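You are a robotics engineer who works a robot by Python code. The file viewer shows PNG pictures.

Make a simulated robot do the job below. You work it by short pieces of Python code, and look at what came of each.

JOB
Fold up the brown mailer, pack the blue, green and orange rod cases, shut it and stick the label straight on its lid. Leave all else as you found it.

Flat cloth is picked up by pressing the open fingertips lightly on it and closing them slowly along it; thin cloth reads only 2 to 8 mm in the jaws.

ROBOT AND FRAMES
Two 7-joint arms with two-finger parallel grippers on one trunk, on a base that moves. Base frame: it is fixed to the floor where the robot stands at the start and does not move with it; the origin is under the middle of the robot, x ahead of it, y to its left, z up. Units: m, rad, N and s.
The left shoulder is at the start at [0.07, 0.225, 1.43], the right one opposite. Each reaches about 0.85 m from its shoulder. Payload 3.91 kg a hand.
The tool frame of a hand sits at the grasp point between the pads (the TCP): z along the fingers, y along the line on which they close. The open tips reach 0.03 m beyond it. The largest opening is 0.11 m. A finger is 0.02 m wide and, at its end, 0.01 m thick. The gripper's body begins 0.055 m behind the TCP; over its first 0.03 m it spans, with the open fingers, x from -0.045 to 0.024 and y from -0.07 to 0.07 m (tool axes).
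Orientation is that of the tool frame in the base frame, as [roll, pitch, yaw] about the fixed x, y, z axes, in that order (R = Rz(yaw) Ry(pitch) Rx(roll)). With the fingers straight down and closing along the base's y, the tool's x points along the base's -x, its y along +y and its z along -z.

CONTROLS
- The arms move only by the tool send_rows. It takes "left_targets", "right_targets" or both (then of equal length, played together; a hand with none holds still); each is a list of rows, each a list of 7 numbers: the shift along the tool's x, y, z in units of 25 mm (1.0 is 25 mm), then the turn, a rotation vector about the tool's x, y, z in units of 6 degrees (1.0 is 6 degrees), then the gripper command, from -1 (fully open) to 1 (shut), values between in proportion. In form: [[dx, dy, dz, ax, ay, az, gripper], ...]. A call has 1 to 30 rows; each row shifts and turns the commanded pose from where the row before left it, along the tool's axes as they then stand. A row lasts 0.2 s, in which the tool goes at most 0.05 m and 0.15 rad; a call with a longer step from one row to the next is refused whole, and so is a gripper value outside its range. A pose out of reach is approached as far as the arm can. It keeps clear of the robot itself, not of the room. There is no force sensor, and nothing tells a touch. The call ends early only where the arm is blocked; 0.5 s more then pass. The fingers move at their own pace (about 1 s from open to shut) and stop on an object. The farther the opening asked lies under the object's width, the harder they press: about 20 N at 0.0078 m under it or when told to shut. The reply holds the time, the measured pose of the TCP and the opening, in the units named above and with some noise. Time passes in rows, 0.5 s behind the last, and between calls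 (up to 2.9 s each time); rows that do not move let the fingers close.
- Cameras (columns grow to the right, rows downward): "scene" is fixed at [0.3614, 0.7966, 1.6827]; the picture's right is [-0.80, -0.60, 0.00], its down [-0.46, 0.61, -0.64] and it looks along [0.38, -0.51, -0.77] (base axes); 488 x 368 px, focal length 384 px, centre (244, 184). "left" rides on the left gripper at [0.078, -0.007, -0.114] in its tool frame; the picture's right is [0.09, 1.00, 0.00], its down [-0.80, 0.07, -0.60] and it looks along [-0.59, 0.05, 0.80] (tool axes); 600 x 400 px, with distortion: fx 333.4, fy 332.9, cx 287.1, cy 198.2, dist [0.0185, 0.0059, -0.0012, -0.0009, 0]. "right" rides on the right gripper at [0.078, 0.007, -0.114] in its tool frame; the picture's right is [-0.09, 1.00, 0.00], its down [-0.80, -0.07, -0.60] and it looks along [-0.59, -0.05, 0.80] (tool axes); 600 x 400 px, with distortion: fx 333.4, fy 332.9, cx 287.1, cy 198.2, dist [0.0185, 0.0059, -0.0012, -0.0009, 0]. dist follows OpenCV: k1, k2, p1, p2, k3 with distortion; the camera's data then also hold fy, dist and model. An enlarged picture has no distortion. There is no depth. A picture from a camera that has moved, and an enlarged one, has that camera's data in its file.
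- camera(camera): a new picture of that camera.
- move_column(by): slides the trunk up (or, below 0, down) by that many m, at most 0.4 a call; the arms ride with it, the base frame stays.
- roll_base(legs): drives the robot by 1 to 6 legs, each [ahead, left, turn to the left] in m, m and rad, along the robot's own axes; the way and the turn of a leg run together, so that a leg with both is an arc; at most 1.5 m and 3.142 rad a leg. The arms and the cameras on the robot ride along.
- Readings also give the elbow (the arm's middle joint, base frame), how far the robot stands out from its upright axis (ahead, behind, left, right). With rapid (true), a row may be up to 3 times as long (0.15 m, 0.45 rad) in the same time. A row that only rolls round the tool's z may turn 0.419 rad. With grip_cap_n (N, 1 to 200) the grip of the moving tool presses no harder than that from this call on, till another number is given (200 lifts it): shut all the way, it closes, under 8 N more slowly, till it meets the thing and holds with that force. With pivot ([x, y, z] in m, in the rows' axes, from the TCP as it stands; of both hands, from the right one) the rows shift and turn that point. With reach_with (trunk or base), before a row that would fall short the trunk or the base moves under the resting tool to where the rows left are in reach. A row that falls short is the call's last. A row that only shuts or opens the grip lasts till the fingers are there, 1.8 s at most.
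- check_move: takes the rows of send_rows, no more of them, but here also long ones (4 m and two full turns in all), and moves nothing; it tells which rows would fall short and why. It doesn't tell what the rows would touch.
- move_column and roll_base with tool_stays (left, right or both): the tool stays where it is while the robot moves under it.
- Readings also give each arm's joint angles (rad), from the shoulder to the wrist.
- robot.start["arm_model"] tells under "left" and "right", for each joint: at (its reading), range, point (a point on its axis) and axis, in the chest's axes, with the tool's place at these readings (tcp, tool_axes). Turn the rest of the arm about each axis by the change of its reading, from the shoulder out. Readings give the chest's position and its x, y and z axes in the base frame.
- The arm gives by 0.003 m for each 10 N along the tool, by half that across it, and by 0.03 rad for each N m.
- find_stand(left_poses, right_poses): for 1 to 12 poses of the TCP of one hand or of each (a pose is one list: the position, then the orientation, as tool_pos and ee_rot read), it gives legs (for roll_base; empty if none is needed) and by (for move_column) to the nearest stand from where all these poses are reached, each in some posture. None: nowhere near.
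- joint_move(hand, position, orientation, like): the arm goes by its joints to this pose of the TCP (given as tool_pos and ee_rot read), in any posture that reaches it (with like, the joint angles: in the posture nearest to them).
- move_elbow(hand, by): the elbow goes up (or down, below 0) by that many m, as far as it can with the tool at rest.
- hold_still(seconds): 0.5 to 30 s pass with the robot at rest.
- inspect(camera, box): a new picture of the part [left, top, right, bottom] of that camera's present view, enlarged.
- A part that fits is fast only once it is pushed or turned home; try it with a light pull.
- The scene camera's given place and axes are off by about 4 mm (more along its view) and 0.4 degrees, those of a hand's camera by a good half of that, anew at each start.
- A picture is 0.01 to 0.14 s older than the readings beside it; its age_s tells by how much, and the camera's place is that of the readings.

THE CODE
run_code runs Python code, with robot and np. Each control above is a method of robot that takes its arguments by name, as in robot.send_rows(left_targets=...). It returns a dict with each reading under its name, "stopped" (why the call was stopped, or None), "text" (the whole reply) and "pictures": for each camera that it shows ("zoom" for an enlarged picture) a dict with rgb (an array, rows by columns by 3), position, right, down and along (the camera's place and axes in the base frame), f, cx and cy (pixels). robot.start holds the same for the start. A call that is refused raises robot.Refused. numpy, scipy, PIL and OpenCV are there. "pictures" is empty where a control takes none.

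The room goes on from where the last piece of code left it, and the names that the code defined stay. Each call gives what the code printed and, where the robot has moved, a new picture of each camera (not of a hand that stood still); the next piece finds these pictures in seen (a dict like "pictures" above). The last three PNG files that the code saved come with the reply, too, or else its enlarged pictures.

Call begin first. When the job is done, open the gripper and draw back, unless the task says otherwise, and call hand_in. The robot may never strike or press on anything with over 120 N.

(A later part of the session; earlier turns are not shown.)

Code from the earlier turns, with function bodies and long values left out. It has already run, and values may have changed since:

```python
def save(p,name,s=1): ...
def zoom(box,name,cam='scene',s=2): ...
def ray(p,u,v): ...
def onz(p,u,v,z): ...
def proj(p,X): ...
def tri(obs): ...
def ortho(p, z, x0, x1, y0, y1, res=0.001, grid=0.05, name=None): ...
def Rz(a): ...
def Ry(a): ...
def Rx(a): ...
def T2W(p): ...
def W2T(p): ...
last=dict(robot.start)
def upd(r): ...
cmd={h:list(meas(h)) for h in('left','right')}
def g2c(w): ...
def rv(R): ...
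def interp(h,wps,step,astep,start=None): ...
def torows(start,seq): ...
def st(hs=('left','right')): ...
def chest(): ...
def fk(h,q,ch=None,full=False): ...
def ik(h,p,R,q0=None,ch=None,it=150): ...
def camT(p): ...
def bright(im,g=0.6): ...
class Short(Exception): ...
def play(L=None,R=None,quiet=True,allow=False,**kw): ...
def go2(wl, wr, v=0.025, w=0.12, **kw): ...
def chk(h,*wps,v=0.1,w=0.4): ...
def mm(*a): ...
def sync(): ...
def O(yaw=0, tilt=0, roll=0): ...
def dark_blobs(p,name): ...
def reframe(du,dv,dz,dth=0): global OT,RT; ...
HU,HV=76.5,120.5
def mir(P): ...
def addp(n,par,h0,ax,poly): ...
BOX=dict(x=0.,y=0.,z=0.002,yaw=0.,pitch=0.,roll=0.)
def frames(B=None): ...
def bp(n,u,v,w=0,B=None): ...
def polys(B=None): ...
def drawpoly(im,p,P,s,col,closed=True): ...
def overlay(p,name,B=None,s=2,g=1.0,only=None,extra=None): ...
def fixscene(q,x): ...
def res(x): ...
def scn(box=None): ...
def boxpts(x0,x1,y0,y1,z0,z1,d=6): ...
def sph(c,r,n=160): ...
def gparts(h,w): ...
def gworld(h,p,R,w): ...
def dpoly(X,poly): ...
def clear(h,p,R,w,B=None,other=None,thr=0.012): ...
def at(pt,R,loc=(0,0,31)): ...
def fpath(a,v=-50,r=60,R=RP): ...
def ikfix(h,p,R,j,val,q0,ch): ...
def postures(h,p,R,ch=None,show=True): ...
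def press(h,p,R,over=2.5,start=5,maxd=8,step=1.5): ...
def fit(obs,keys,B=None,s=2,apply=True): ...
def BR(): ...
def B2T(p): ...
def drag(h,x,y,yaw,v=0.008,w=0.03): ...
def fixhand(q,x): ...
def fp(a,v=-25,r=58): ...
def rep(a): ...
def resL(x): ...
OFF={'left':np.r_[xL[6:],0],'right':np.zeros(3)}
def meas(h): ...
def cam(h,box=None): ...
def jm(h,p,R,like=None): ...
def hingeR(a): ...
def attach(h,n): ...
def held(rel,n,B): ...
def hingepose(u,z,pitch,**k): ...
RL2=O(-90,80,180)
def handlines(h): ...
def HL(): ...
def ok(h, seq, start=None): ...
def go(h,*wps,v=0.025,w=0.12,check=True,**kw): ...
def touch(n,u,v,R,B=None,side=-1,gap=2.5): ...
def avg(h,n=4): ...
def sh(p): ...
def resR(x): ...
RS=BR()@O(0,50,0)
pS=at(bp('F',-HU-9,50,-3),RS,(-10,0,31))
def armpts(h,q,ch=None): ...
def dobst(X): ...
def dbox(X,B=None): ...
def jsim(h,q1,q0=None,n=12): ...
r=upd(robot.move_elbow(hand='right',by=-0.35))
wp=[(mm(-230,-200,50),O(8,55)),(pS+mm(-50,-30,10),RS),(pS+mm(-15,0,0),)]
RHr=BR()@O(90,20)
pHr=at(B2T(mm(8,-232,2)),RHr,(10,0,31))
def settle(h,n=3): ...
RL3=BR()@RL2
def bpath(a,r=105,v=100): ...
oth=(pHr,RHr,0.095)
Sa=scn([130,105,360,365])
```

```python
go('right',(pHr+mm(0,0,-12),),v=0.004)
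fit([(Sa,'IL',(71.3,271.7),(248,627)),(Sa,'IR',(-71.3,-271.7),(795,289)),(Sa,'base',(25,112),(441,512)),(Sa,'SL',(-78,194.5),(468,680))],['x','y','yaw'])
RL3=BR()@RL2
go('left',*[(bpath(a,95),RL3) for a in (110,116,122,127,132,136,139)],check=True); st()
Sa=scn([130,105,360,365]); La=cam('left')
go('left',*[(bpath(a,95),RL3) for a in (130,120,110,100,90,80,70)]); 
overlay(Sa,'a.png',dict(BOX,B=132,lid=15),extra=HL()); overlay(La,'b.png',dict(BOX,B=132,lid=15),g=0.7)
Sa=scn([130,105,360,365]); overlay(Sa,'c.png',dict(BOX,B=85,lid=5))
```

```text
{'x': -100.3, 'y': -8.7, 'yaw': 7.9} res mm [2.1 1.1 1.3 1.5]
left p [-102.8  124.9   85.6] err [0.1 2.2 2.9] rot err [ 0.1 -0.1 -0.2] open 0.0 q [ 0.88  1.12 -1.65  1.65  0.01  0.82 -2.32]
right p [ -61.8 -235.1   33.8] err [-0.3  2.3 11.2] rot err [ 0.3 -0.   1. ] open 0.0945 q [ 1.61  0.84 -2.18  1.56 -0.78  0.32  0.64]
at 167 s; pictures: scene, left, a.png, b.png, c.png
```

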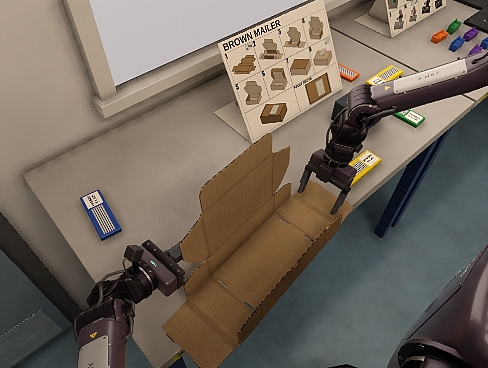

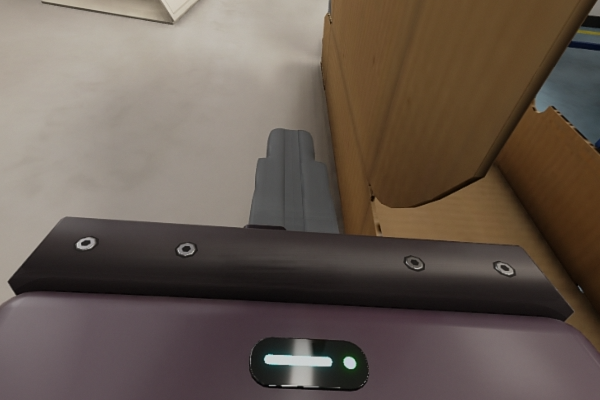

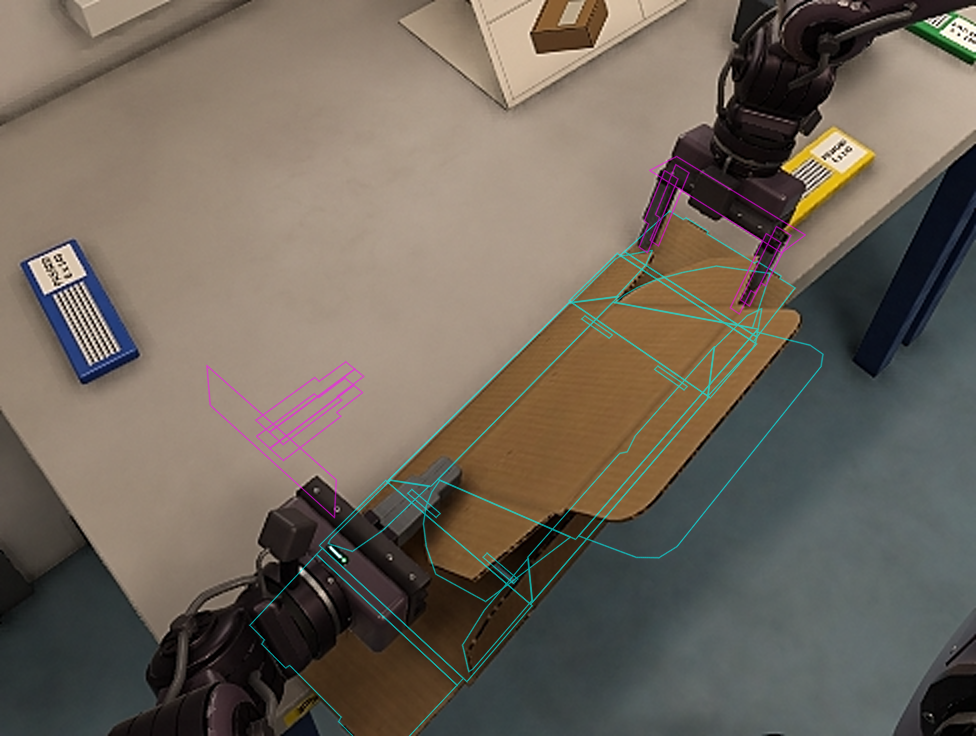

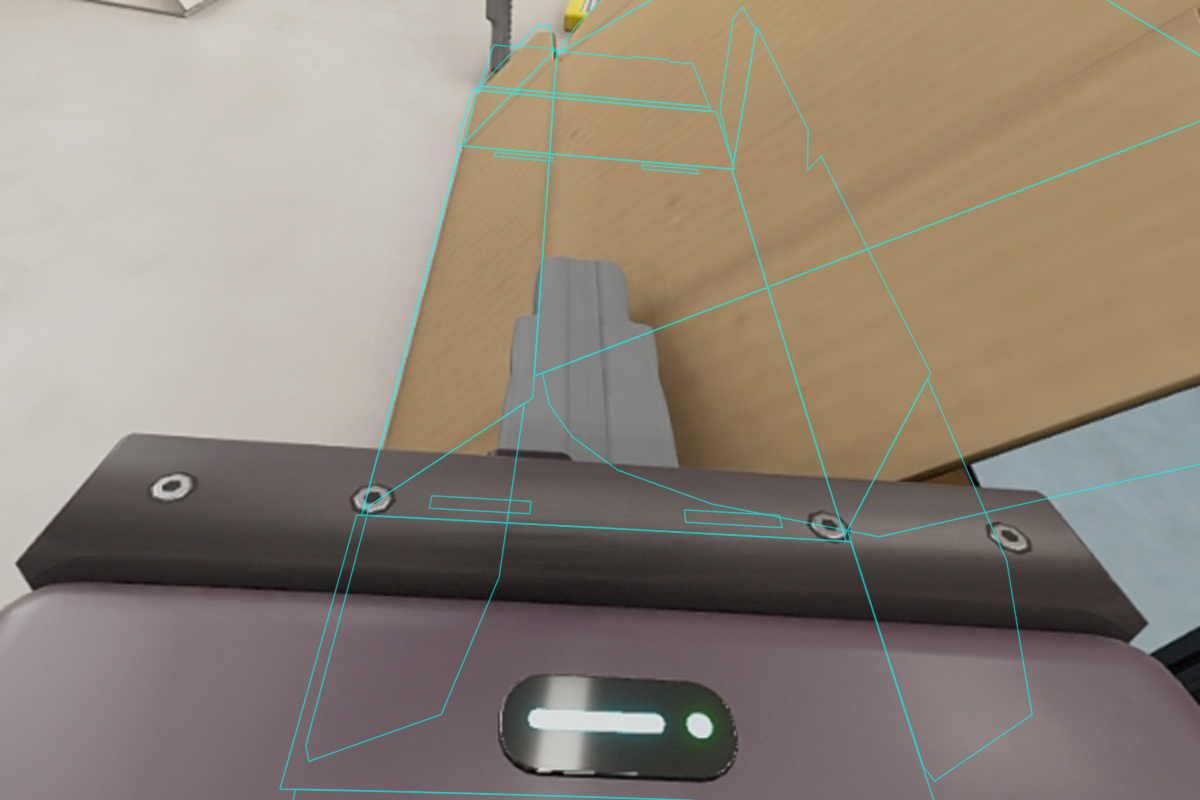

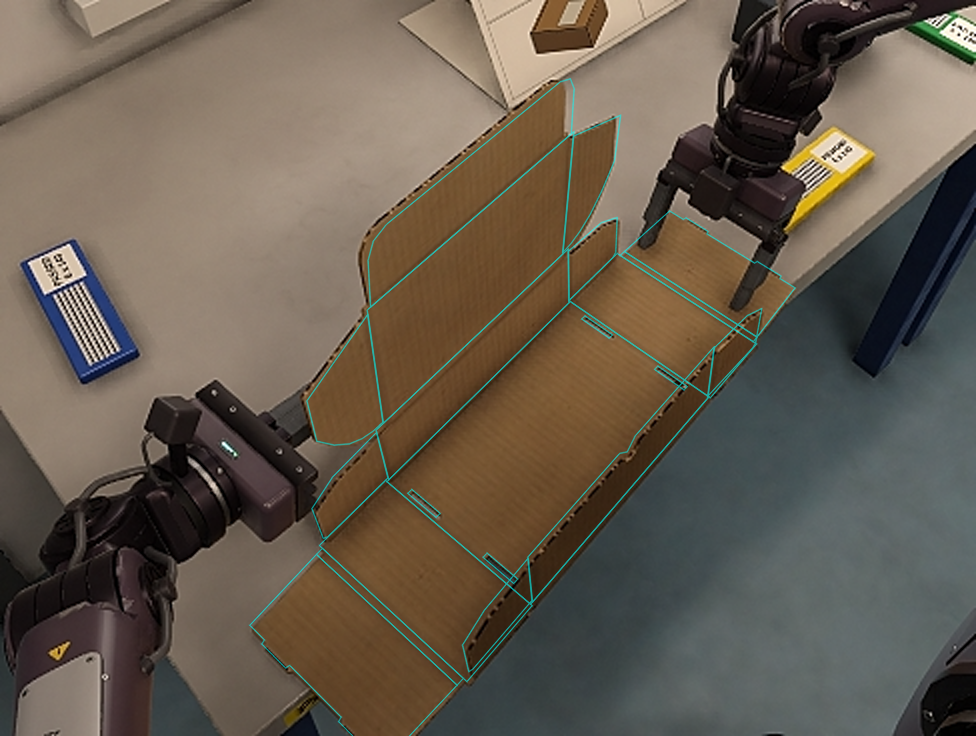

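```python
BOX.update(B=85,lid=4,WL=2,F=95,EFR=0,T=0)
p,R=cmd['left']
go('left',(p+BR()@mm(0,110,20),R),(mm(-40,290,150),O(-85,55,100)),(mm(-110,250,170),O(-82,30,20),0.045))
settle('left')
Rg=BR()@hingeR(BOX['F'])@O(-90,10); pg=at(bp('F',-HU-38,25),Rg); up=-Rg[:,2]
print(clear('left',pg,Rg,0.045,other=(pHr,RHr,0.095)))
go('left',(pg+up*0.075,Rg)); st()
La=cam('left'); overlay(La,'a.png',g=0.7); Sa=scn([130,105,360,365]); overlay(Sa,'b.png',extra=HL())
```

```text
left offset [-0.2  1.4  2.6]
{}
left p [-167.5   25.5  144.8] err [2.3 0.1 0.5] rot err [ 0.5 -0.   0.1] open 0.0453 q [ 1.61  0.54 -1.74  2.01 -1.25  0.04  1.62]
right p [ -61.7 -235.    33.8] err [-0.2  2.3 11.2] rot err [0.4 0.1 0.7] open 0.0946 q [ 1.6   0.85 -2.15  1.56 -0.8   0.32  0.64]
at 178 s; pictures: scene, left, a.png, b.png
```

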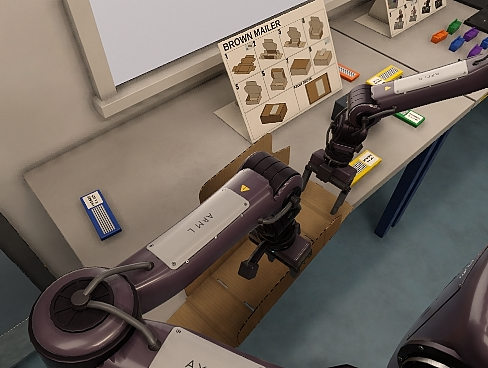

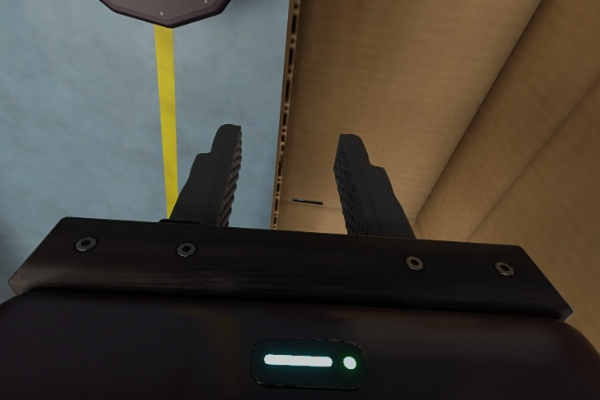

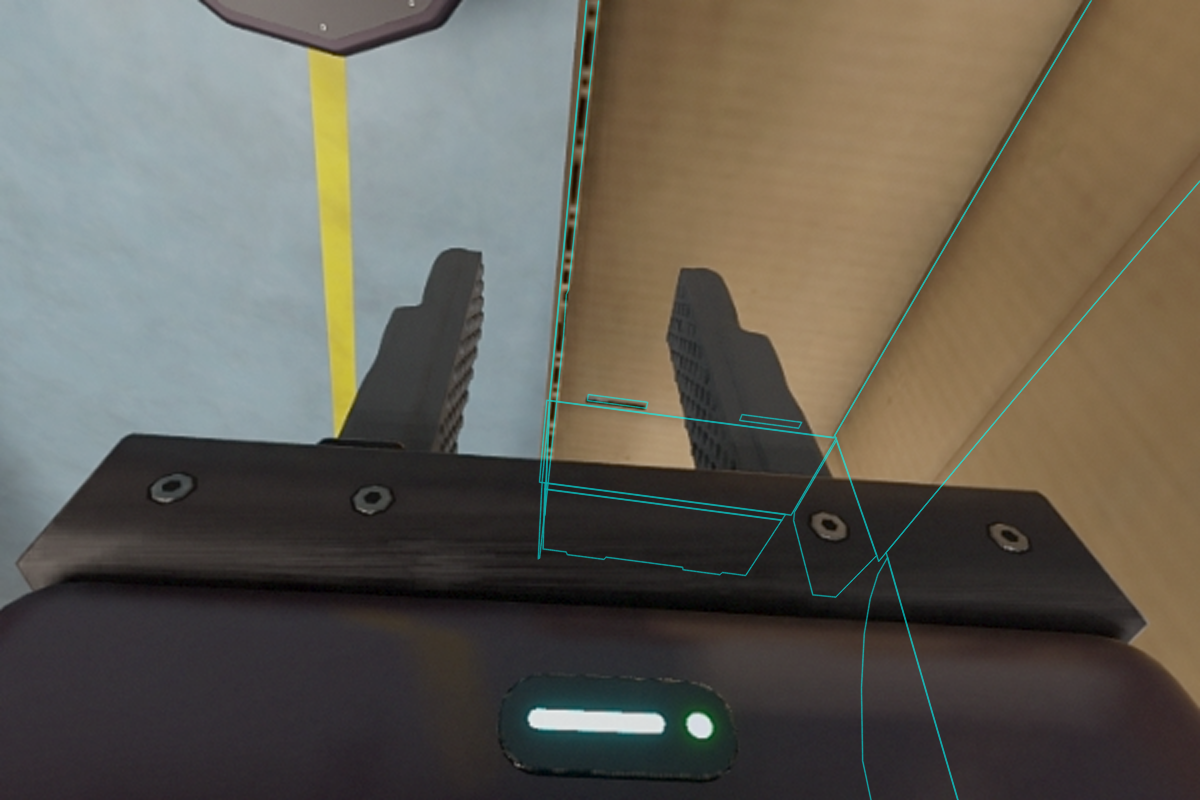

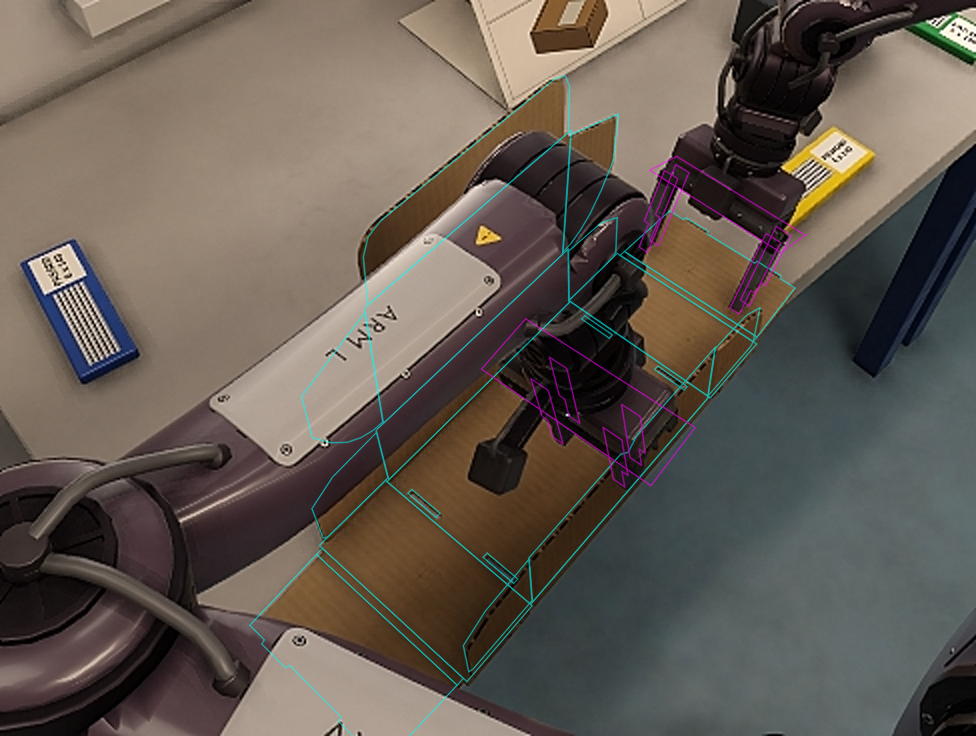

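```python
go('left',(pg,),v=0.015); go('left',(None,None,0.011))
rel=attach('left','F')
def wallto(a0,a1): go('left',*[held(rel,'F',dict(BOX,F=a)) for a in np.linspace(a0,a1,8)[1:]])
wallto(95,55); overlay(cam('left'),'c.png',dict(BOX,F=58),g=0.7); st()
wallto(55,90); go('left',(None,None,0.045)); go('left',(cmd['left'][0]+mm(0,0,50),))
La=cam('left'); overlay(La,'a.png',dict(BOX,F=90),g=0.7); Sa=scn([130,105,360,365]); overlay(Sa,'b.png',dict(BOX,F=90))
```

```text
left p [-219.5    4.7   58.1] err [-0.3 -0.6 -0.5] rot err [ 0.   0.1 -0. ] open 0.0114 q [ 1.46  0.03 -2.15  2.12 -1.44 -0.98  2.34]
right p [ -61.6 -235.1   33.8] err [-0.1  2.2 11.2] rot err [0.6 0.  0.6] open 0.0946 q [ 1.59  0.84 -2.15  1.55 -0.79  0.32  0.63]
at 186 s; pictures: scene, left, c.png, a.png, b.png
```

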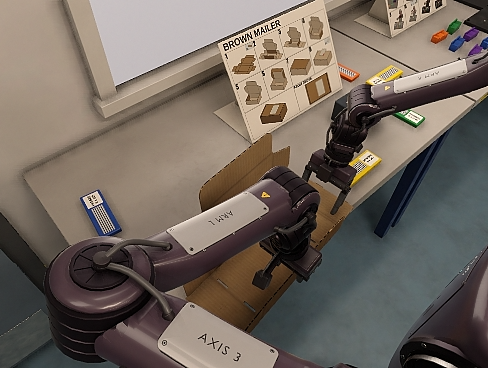

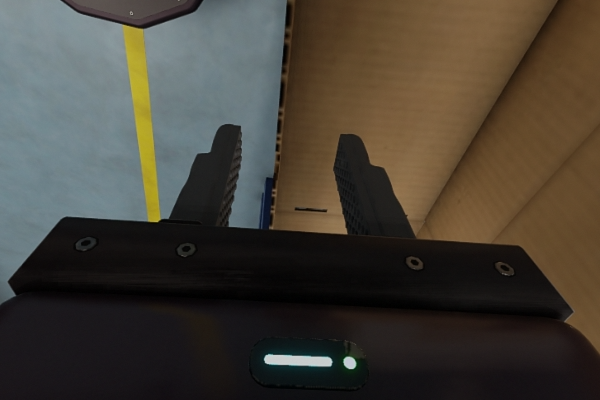

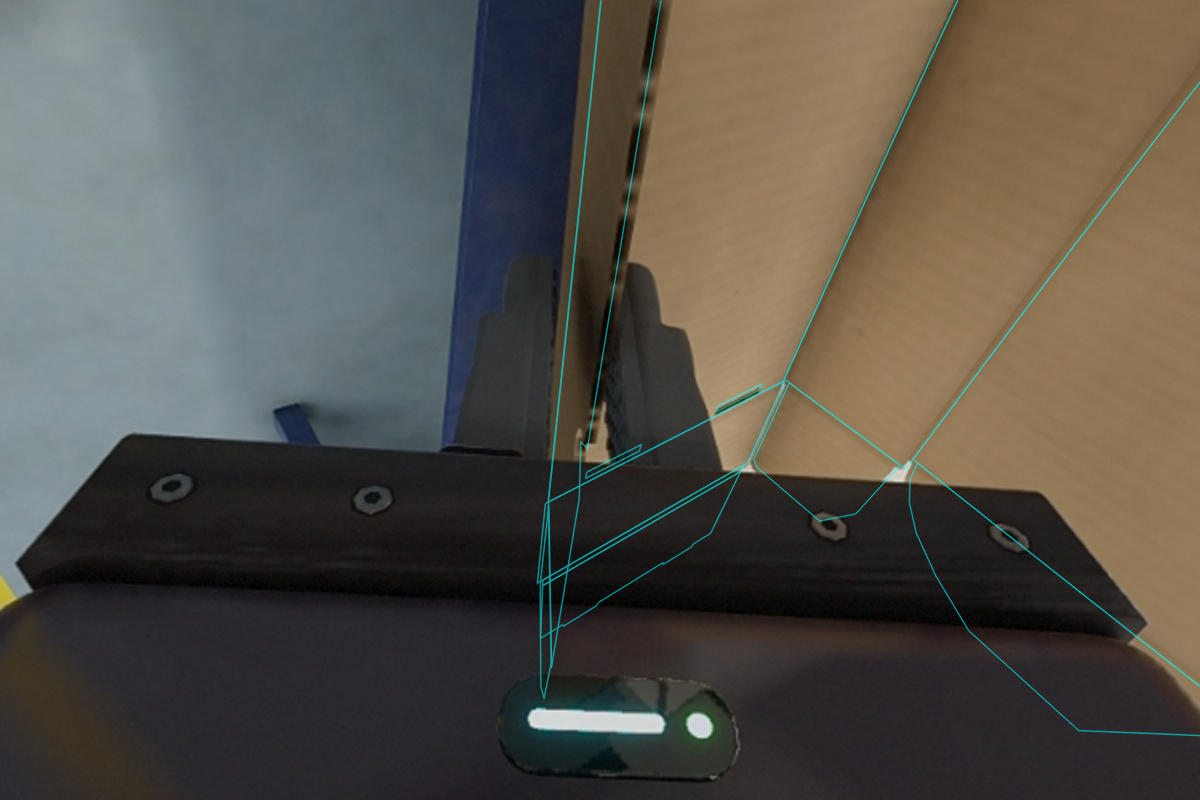

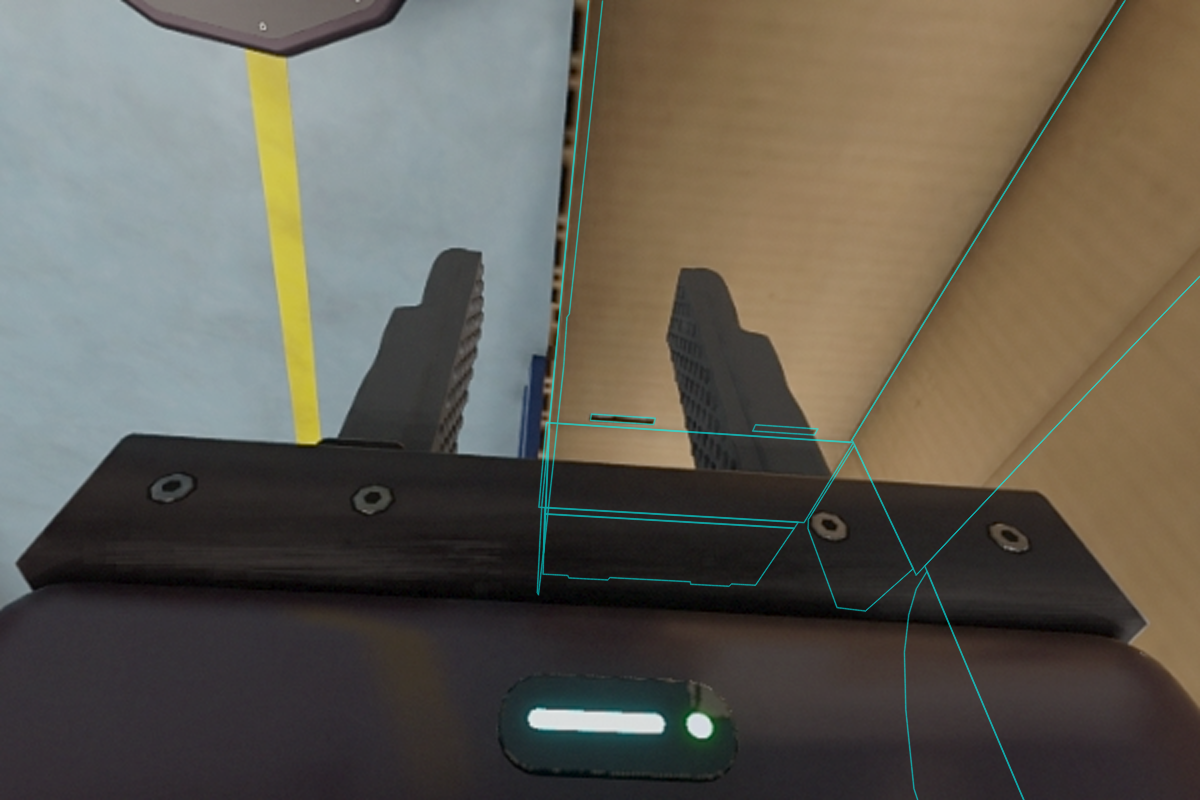

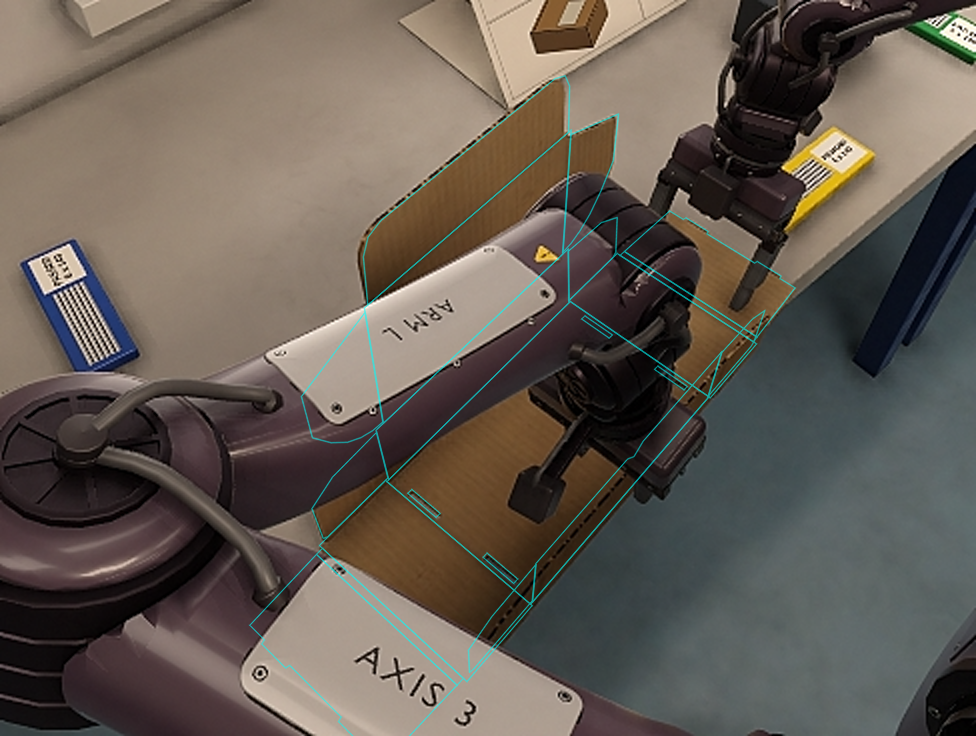

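```python
BOX['F']=86.5
go('left',held(rel,'F',BOX),v=0.015); go('left',(None,None,0.0))
go('right',(pHr+mm(0,0,5),),(pHr+mm(0,-20,90),))
B2=dict(BOX,x=-0.072,y=0.005,yaw=0)
go('left',held(rel,'F',dict(BOX,z=0.004)),held(rel,'F',dict(B2,z=0.004)),held(rel,'F',B2),v=0.01,w=0.03); BOX.update(B2)
go('left',(None,None,0.04)); p,R=cmd['left']; go('left',(p+mm(0,0,70),),(mm(-110,260,190),O(-90,30))); settle('right')
Sa=scn([130,105,360,365]); overlay(Sa,'a.png',extra=HL()); La=cam('left'); overlay(La,'b.png',g=0.7); Ra=cam('right'); overlay(Ra,'c.png')
```

```text
right offset [ 0.4  2.4 -0.6]
at 199 s; pictures: scene, right, left, a.png, b.png, c.png
```

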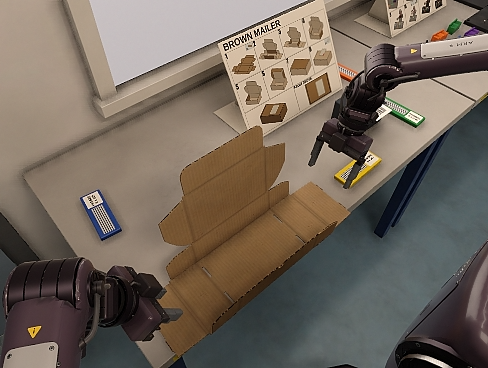

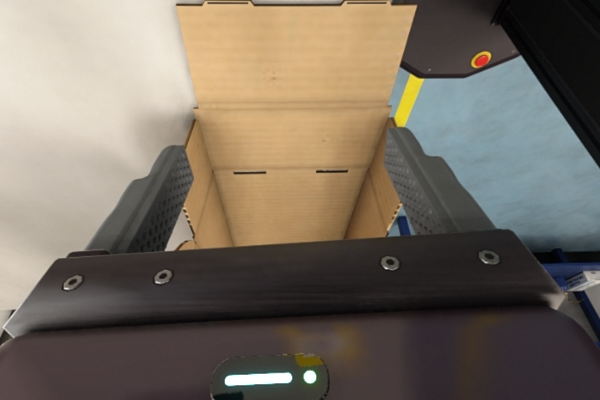

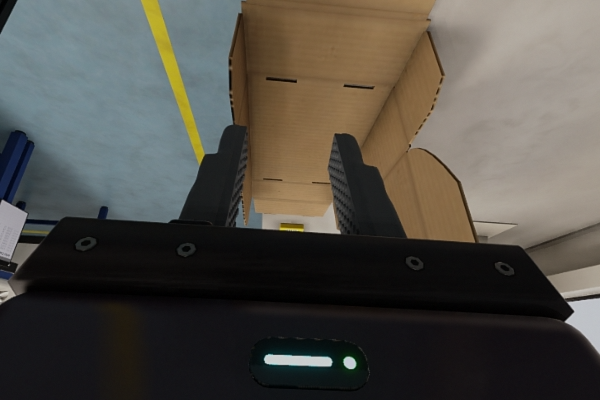

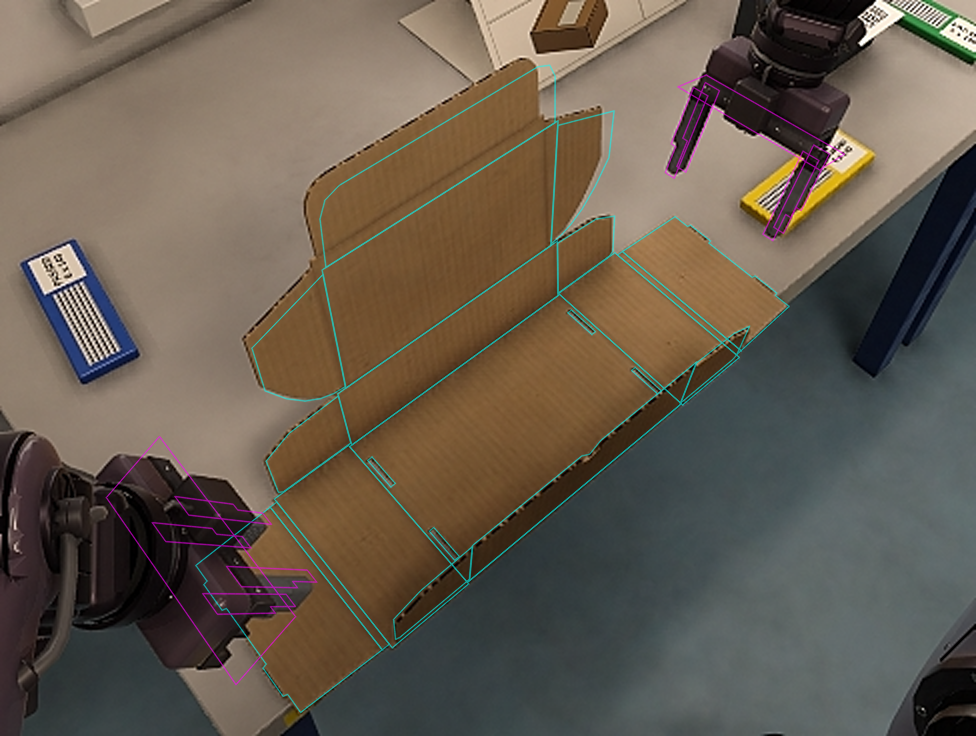

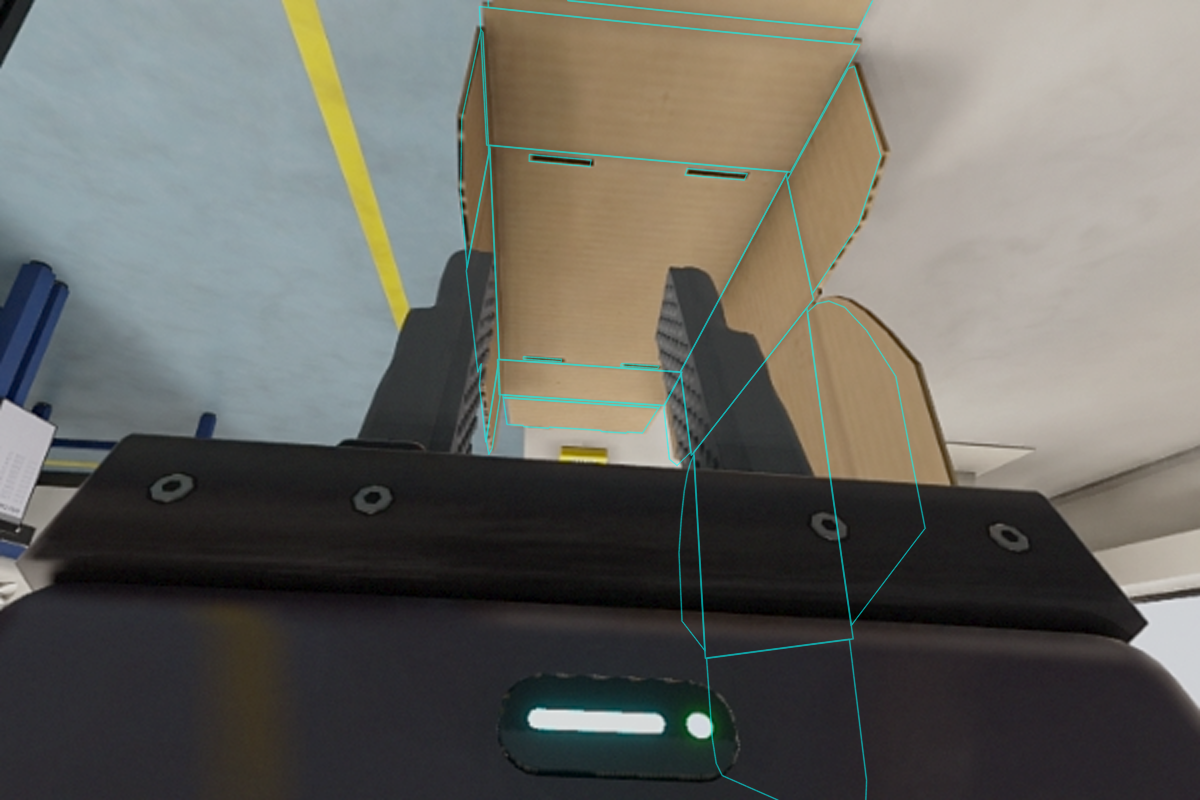

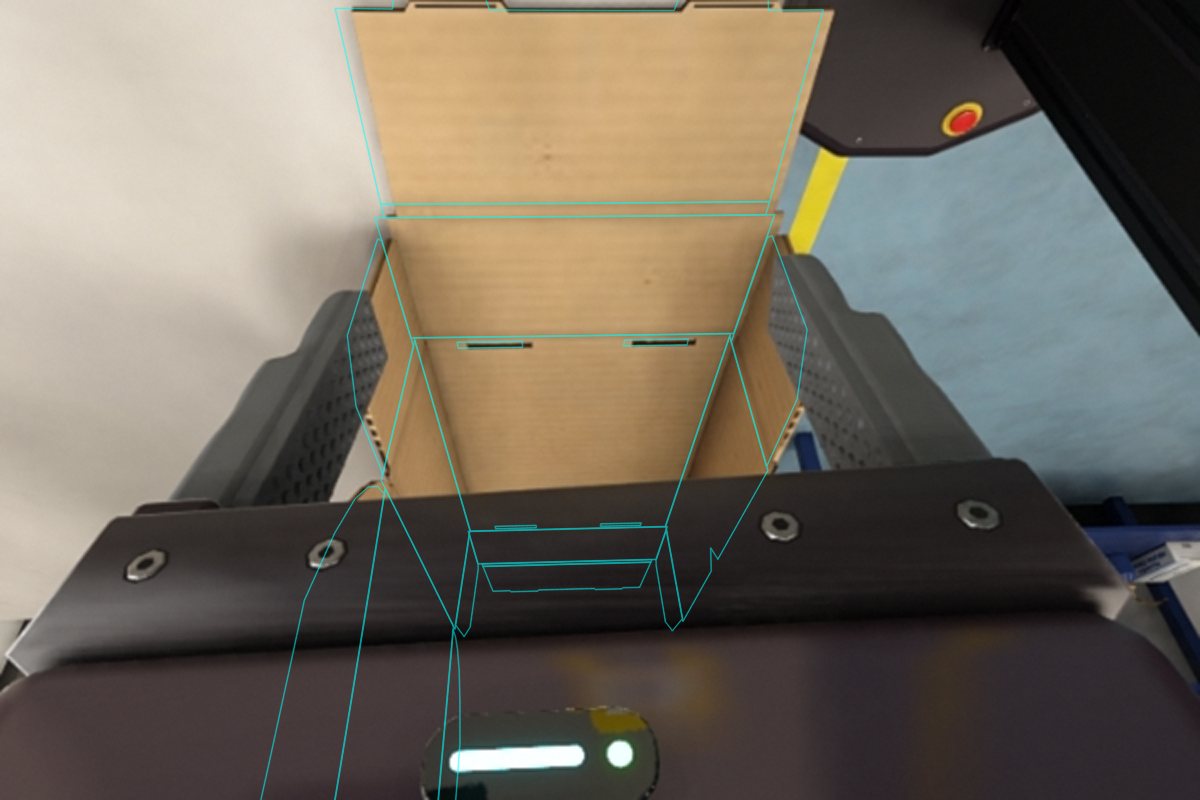

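```python
BOX.update(B=84,lid=0.5,WL=0.5)
OFF['right']=OFF['right']+mm(3,0,0); cmd['right'][0]=cmd['right'][0]+mm(3,0,0)
def holdpose(h,v,u=0):
    s=1 if h=='left' else -1
    R=BR()@O(-90*s,20); return at(B2T(mm(u,v,2)),R,(10,0,31)),R
def earpose(n,a,r=52,hh=33,tilt=55,B=None):
    s=1 if n[2]=='L' else -1; fb=-1 if n[1]=='F' else 1
    yaw=np.interp(a,[0,130],[-72,-85] if fb<0 else [-108,-88])*s
    R=BR()@O(yaw,tilt,180)
    return touch(n,fb*(HU+hh),s*(118.5+r),R,dict(B or BOX,**{n:a})),R
pHr,RHr=holdpose('right',-35)
print(clear('right',pHr,RHr,0.095,thr=0.02))
for n in('EFL','EBL'):
    for a in(0,20,45,70,90,110,132):
        B=dict(BOX,**{n:a}); 
        if n=='EBL': B['EFL']=88
        print(n,a,clear('left',*earpose(n,a),0,B,(pHr,RHr,0.095)))
```

```text
{'f/table': 2.0, 'f/base': 0.5, 'f/F': 15.5, 'f/B': 16.6, 'f/lid': 19.8, 'body/F': 11.1, 'body/B': 14.4, 'body/lid': 14.4}
EFL 0 {'f/EFL': 2.5}
EFL 20 {'f/EFL': 2.5}
EFL 45 {'f/EFL': 2.5}
EFL 70 {'f/EFL': 2.5}
EFL 90 {'f/EFL': 2.5}
EFL 110 {'f/EFL': 2.5}
EFL 132 {'f/EFL': 2.5}
EBL 0 {'f/EBL': 2.5}
EBL 20 {'f/EBL': 2.5}
EBL 45 {'f/EBL': 2.5}
EBL 70 {'f/EBL': 2.5}
EBL 90 {'f/EBL': 2.5}
EBL 110 {'f/EBL': 2.5, 'body/WL': 9.2}
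EBL 132 {'f/EBL': 2.5, 'body/WL': 1.3}
at 199 s; pictures: none, as the robot has not moved
```

```python
def earpose(n,a,r=52,hh=33,tilt=55,B=None):
    s=1 if n[2]=='L' else -1; fb=-1 if n[1]=='F' else 1
    yaw=np.interp(a,[0,130],[-72,-85] if fb<0 else [-108,-76])*s
    R=BR()@O(yaw,tilt,180)
    return touch(n,fb*(HU+hh),s*(118.5+r),R,dict(B or BOX,**{n:a})),R
def armclear(h): return round(dbox(armpts(h,last[h+'_joint angles']))*1000)
go('right',(pHr+mm(-5,-150,120),RHr),(pHr+mm(-5,-30,100),),(pHr+mm(0,0,20),)); print('arm',armclear('right')); settle('right')
go('right',(pHr+mm(0,0,4),),(pHr+mm(0,0,-8),),v=0.006)
p,R=earpose('EFL',0)
go('left',(mm(-170,270,150),O(-80,45,90),0.0),(p+mm(-30,20,60),R),(p+mm(-12,0,0),)); settle('left'); st()
La=cam('left'); overlay(La,'a.png',g=0.7); Sa=scn([130,105,360,365]); overlay(Sa,'b.png',extra=HL())
```

```text
arm 58
right offset [ 0.7 -2.   1.6]
left offset [ 0.6  0.9 -2.5]
left p [-184.   200.6   49.8] err [0. 0. 0.] rot err [ 0.  -0.1  0.3] open 0.0 q [ 1.36  1.46 -2.23  2.01 -0.13  0.38 -2.4 ]
right p [-71.6 -29.8  32.9] err [0.4 1.4 6.3] rot err [ 0.1 -0.   0.2] open 0.0939 q [ 1.52  0.42 -2.04  1.58 -0.76  0.09  1.16]
at 214 s; pictures: scene, right, left, a.png, b.png
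```

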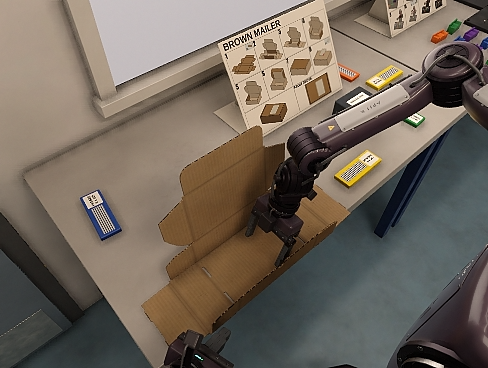

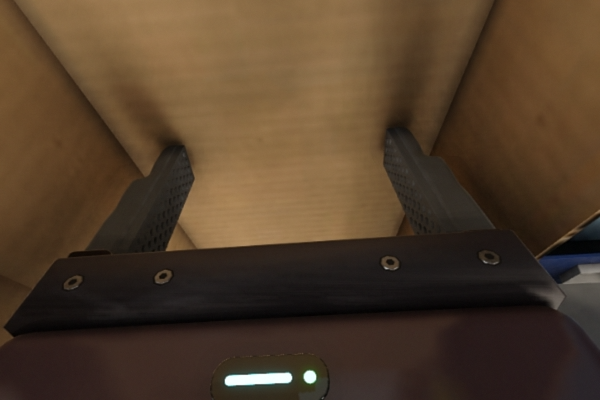

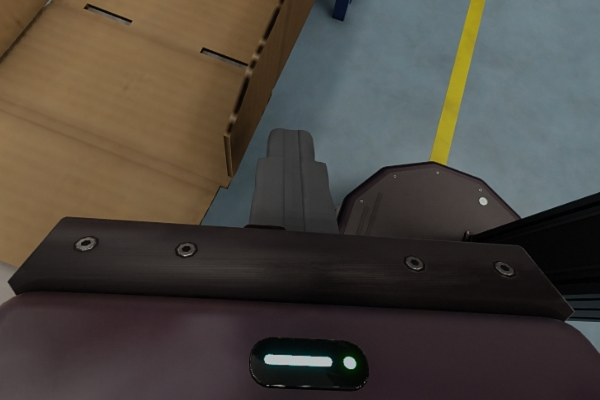

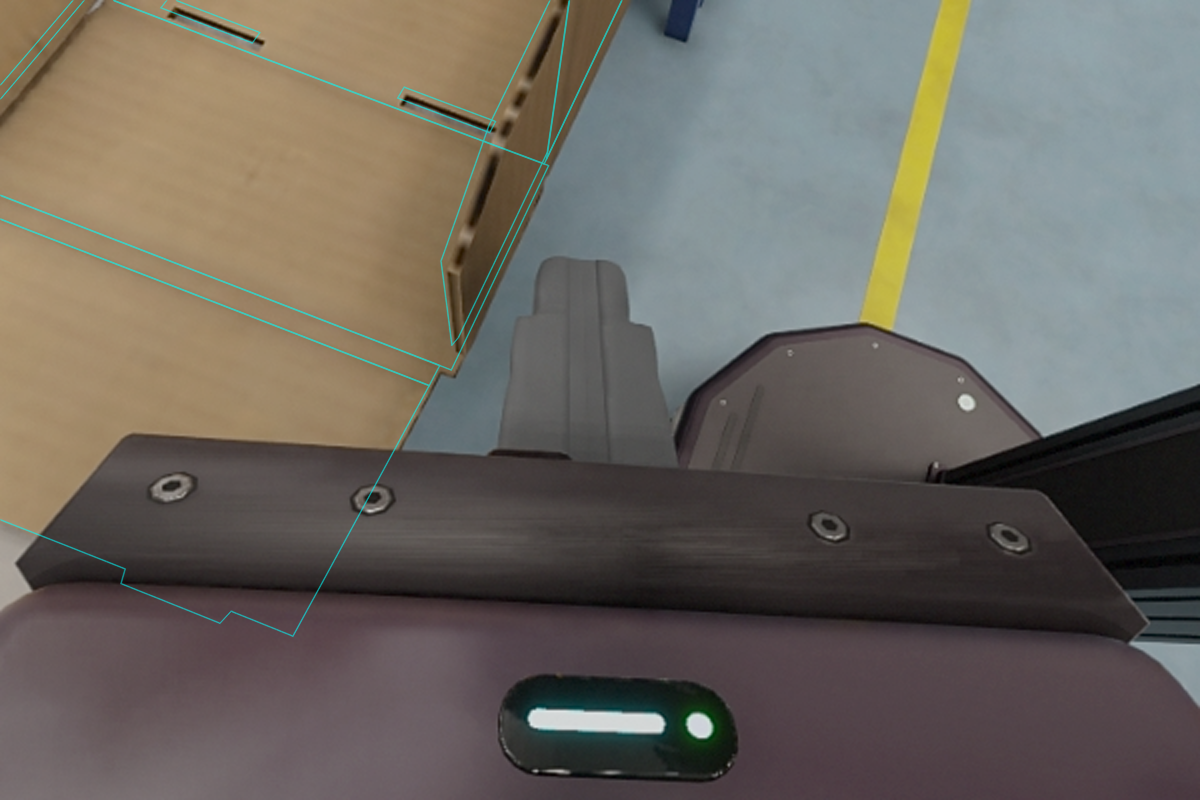

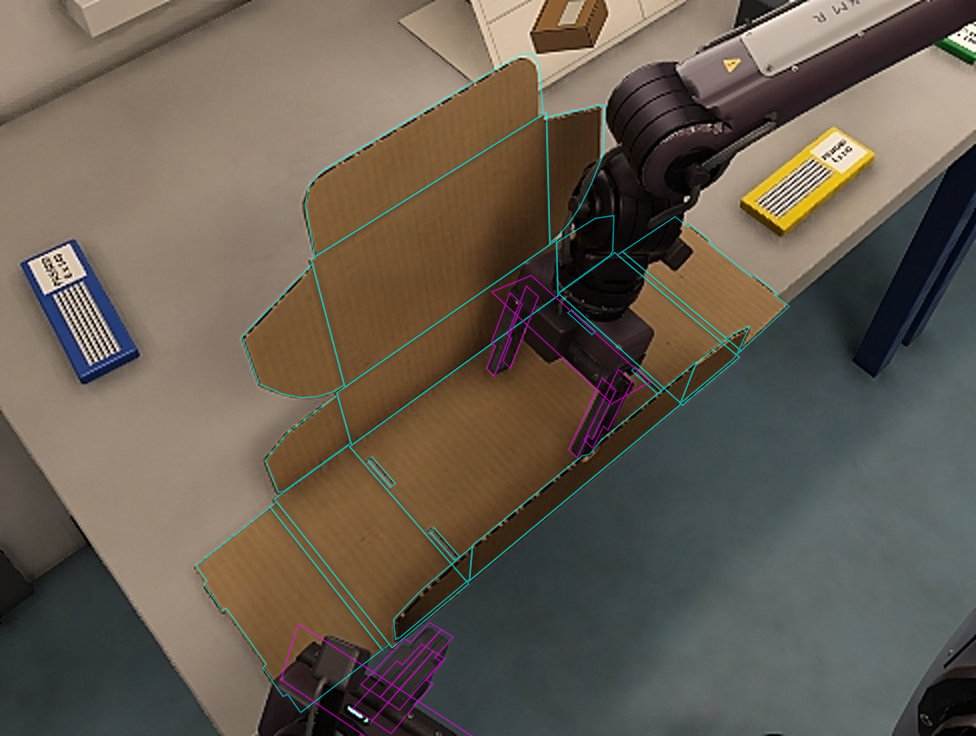

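```python
n='EFL'
go('left',*[earpose(n,a) for a in list(range(0,130,8))+[132]]); st()
overlay(cam('left'),'a.png',dict(BOX,EFL=132),g=0.7)
go('left',*[earpose(n,a) for a in (120,108,96,84,72)]); p,R=cmd['left']; go('left',(p+mm(10,25,25),))
La=cam('left'); overlay(La,'b.png',dict(BOX,EFL=90),g=0.7); Sa=scn([130,105,360,365]); overlay(Sa,'c.png',dict(BOX,EFL=90))
```

```text
left p [-104.5  123.8   59. ] err [ 0.7 -0.2  2.9] rot err [0.1 0.3 0.1] open 0.0 q [ 1.39  1.07 -2.1   1.78 -0.23  0.48 -2.29]
right p [-71.5 -29.8  32.9] err [0.5 1.4 6.3] rot err [ 0.1 -0.   0.2] open 0.0939 q [ 1.52  0.43 -2.04  1.59 -0.76  0.09  1.16]
at 220 s; pictures: scene, left, a.png, b.png, c.png
```

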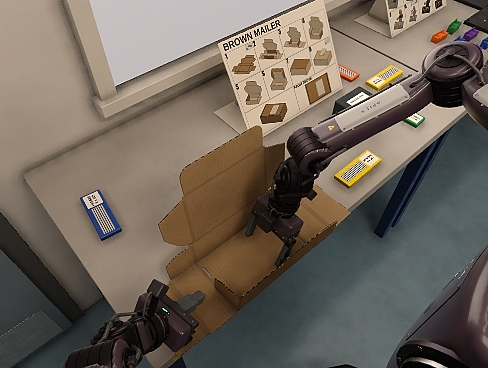

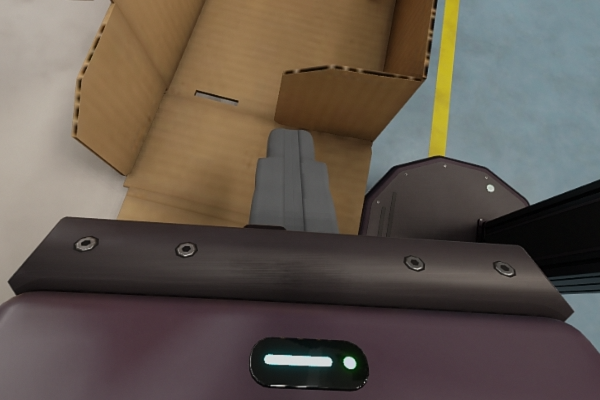

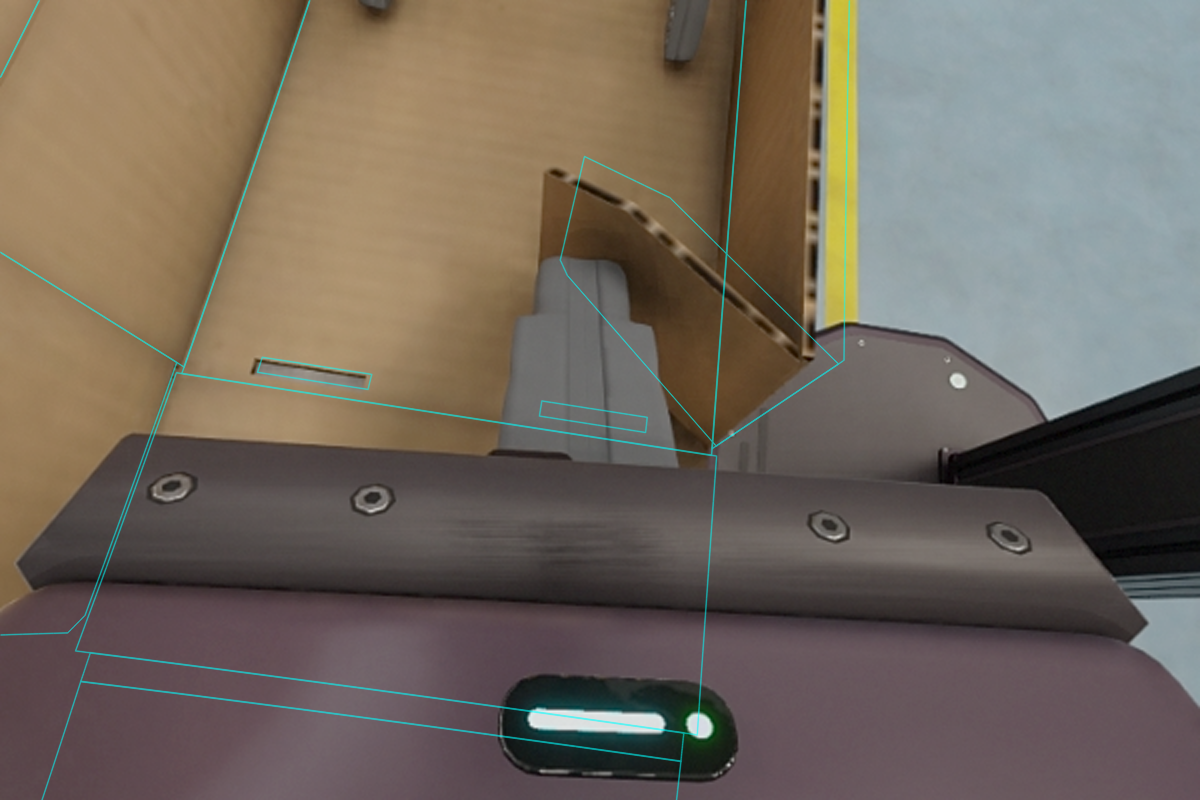

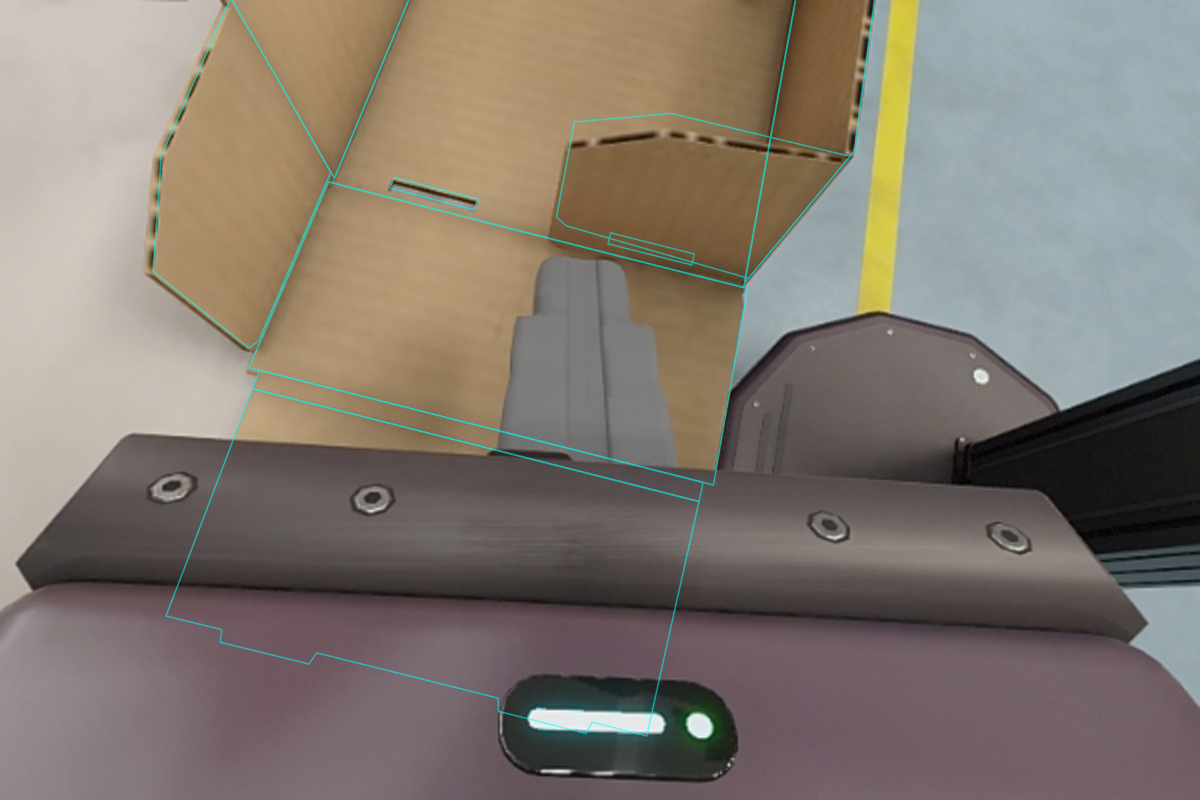

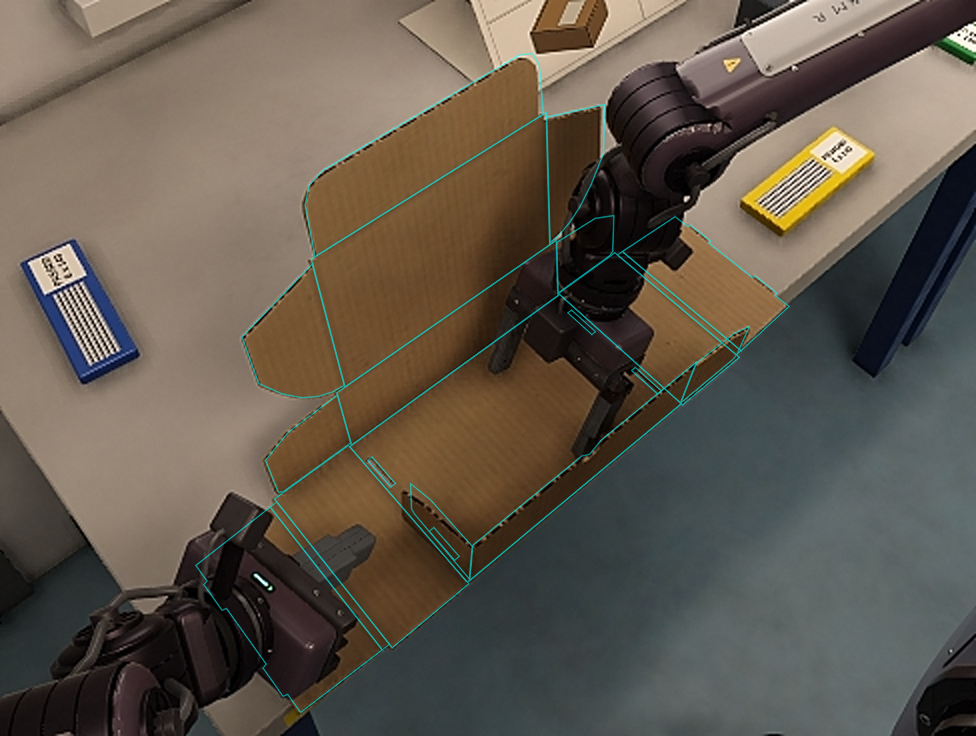

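```python
n='EFL'
go('left',*[earpose(n,a,r=50) for a in (72,84,96,108,120,128,134,139)]); st(['left'])
go('left',*[earpose(n,a,r=50) for a in (125,108,96,84,72)]); p,R=cmd['left']
BOX['EFL']=88
n='EBL'; p0,R0=earpose(n,0)
go('left',(p+mm(10,90,25),),(p0+mm(0,60,30),R0),(p0+mm(15,45,0),),(p0+mm(12,0,0),)); settle('left')
La=cam('left'); overlay(La,'a.png',g=0.7); Sa=scn([130,105,360,365]); overlay(Sa,'b.png',extra=HL())
```

```text
left p [-110.1  119.8   57.9] err [-0.3 -0.2  2.1] rot err [-0.   0.1  0.4] open 0.0 q [ 1.35  1.08 -2.06  1.79 -0.24  0.46 -2.31]
left offset [2.4 0.2 2.1]
at 229 s; pictures: scene, left, a.png, b.png
```

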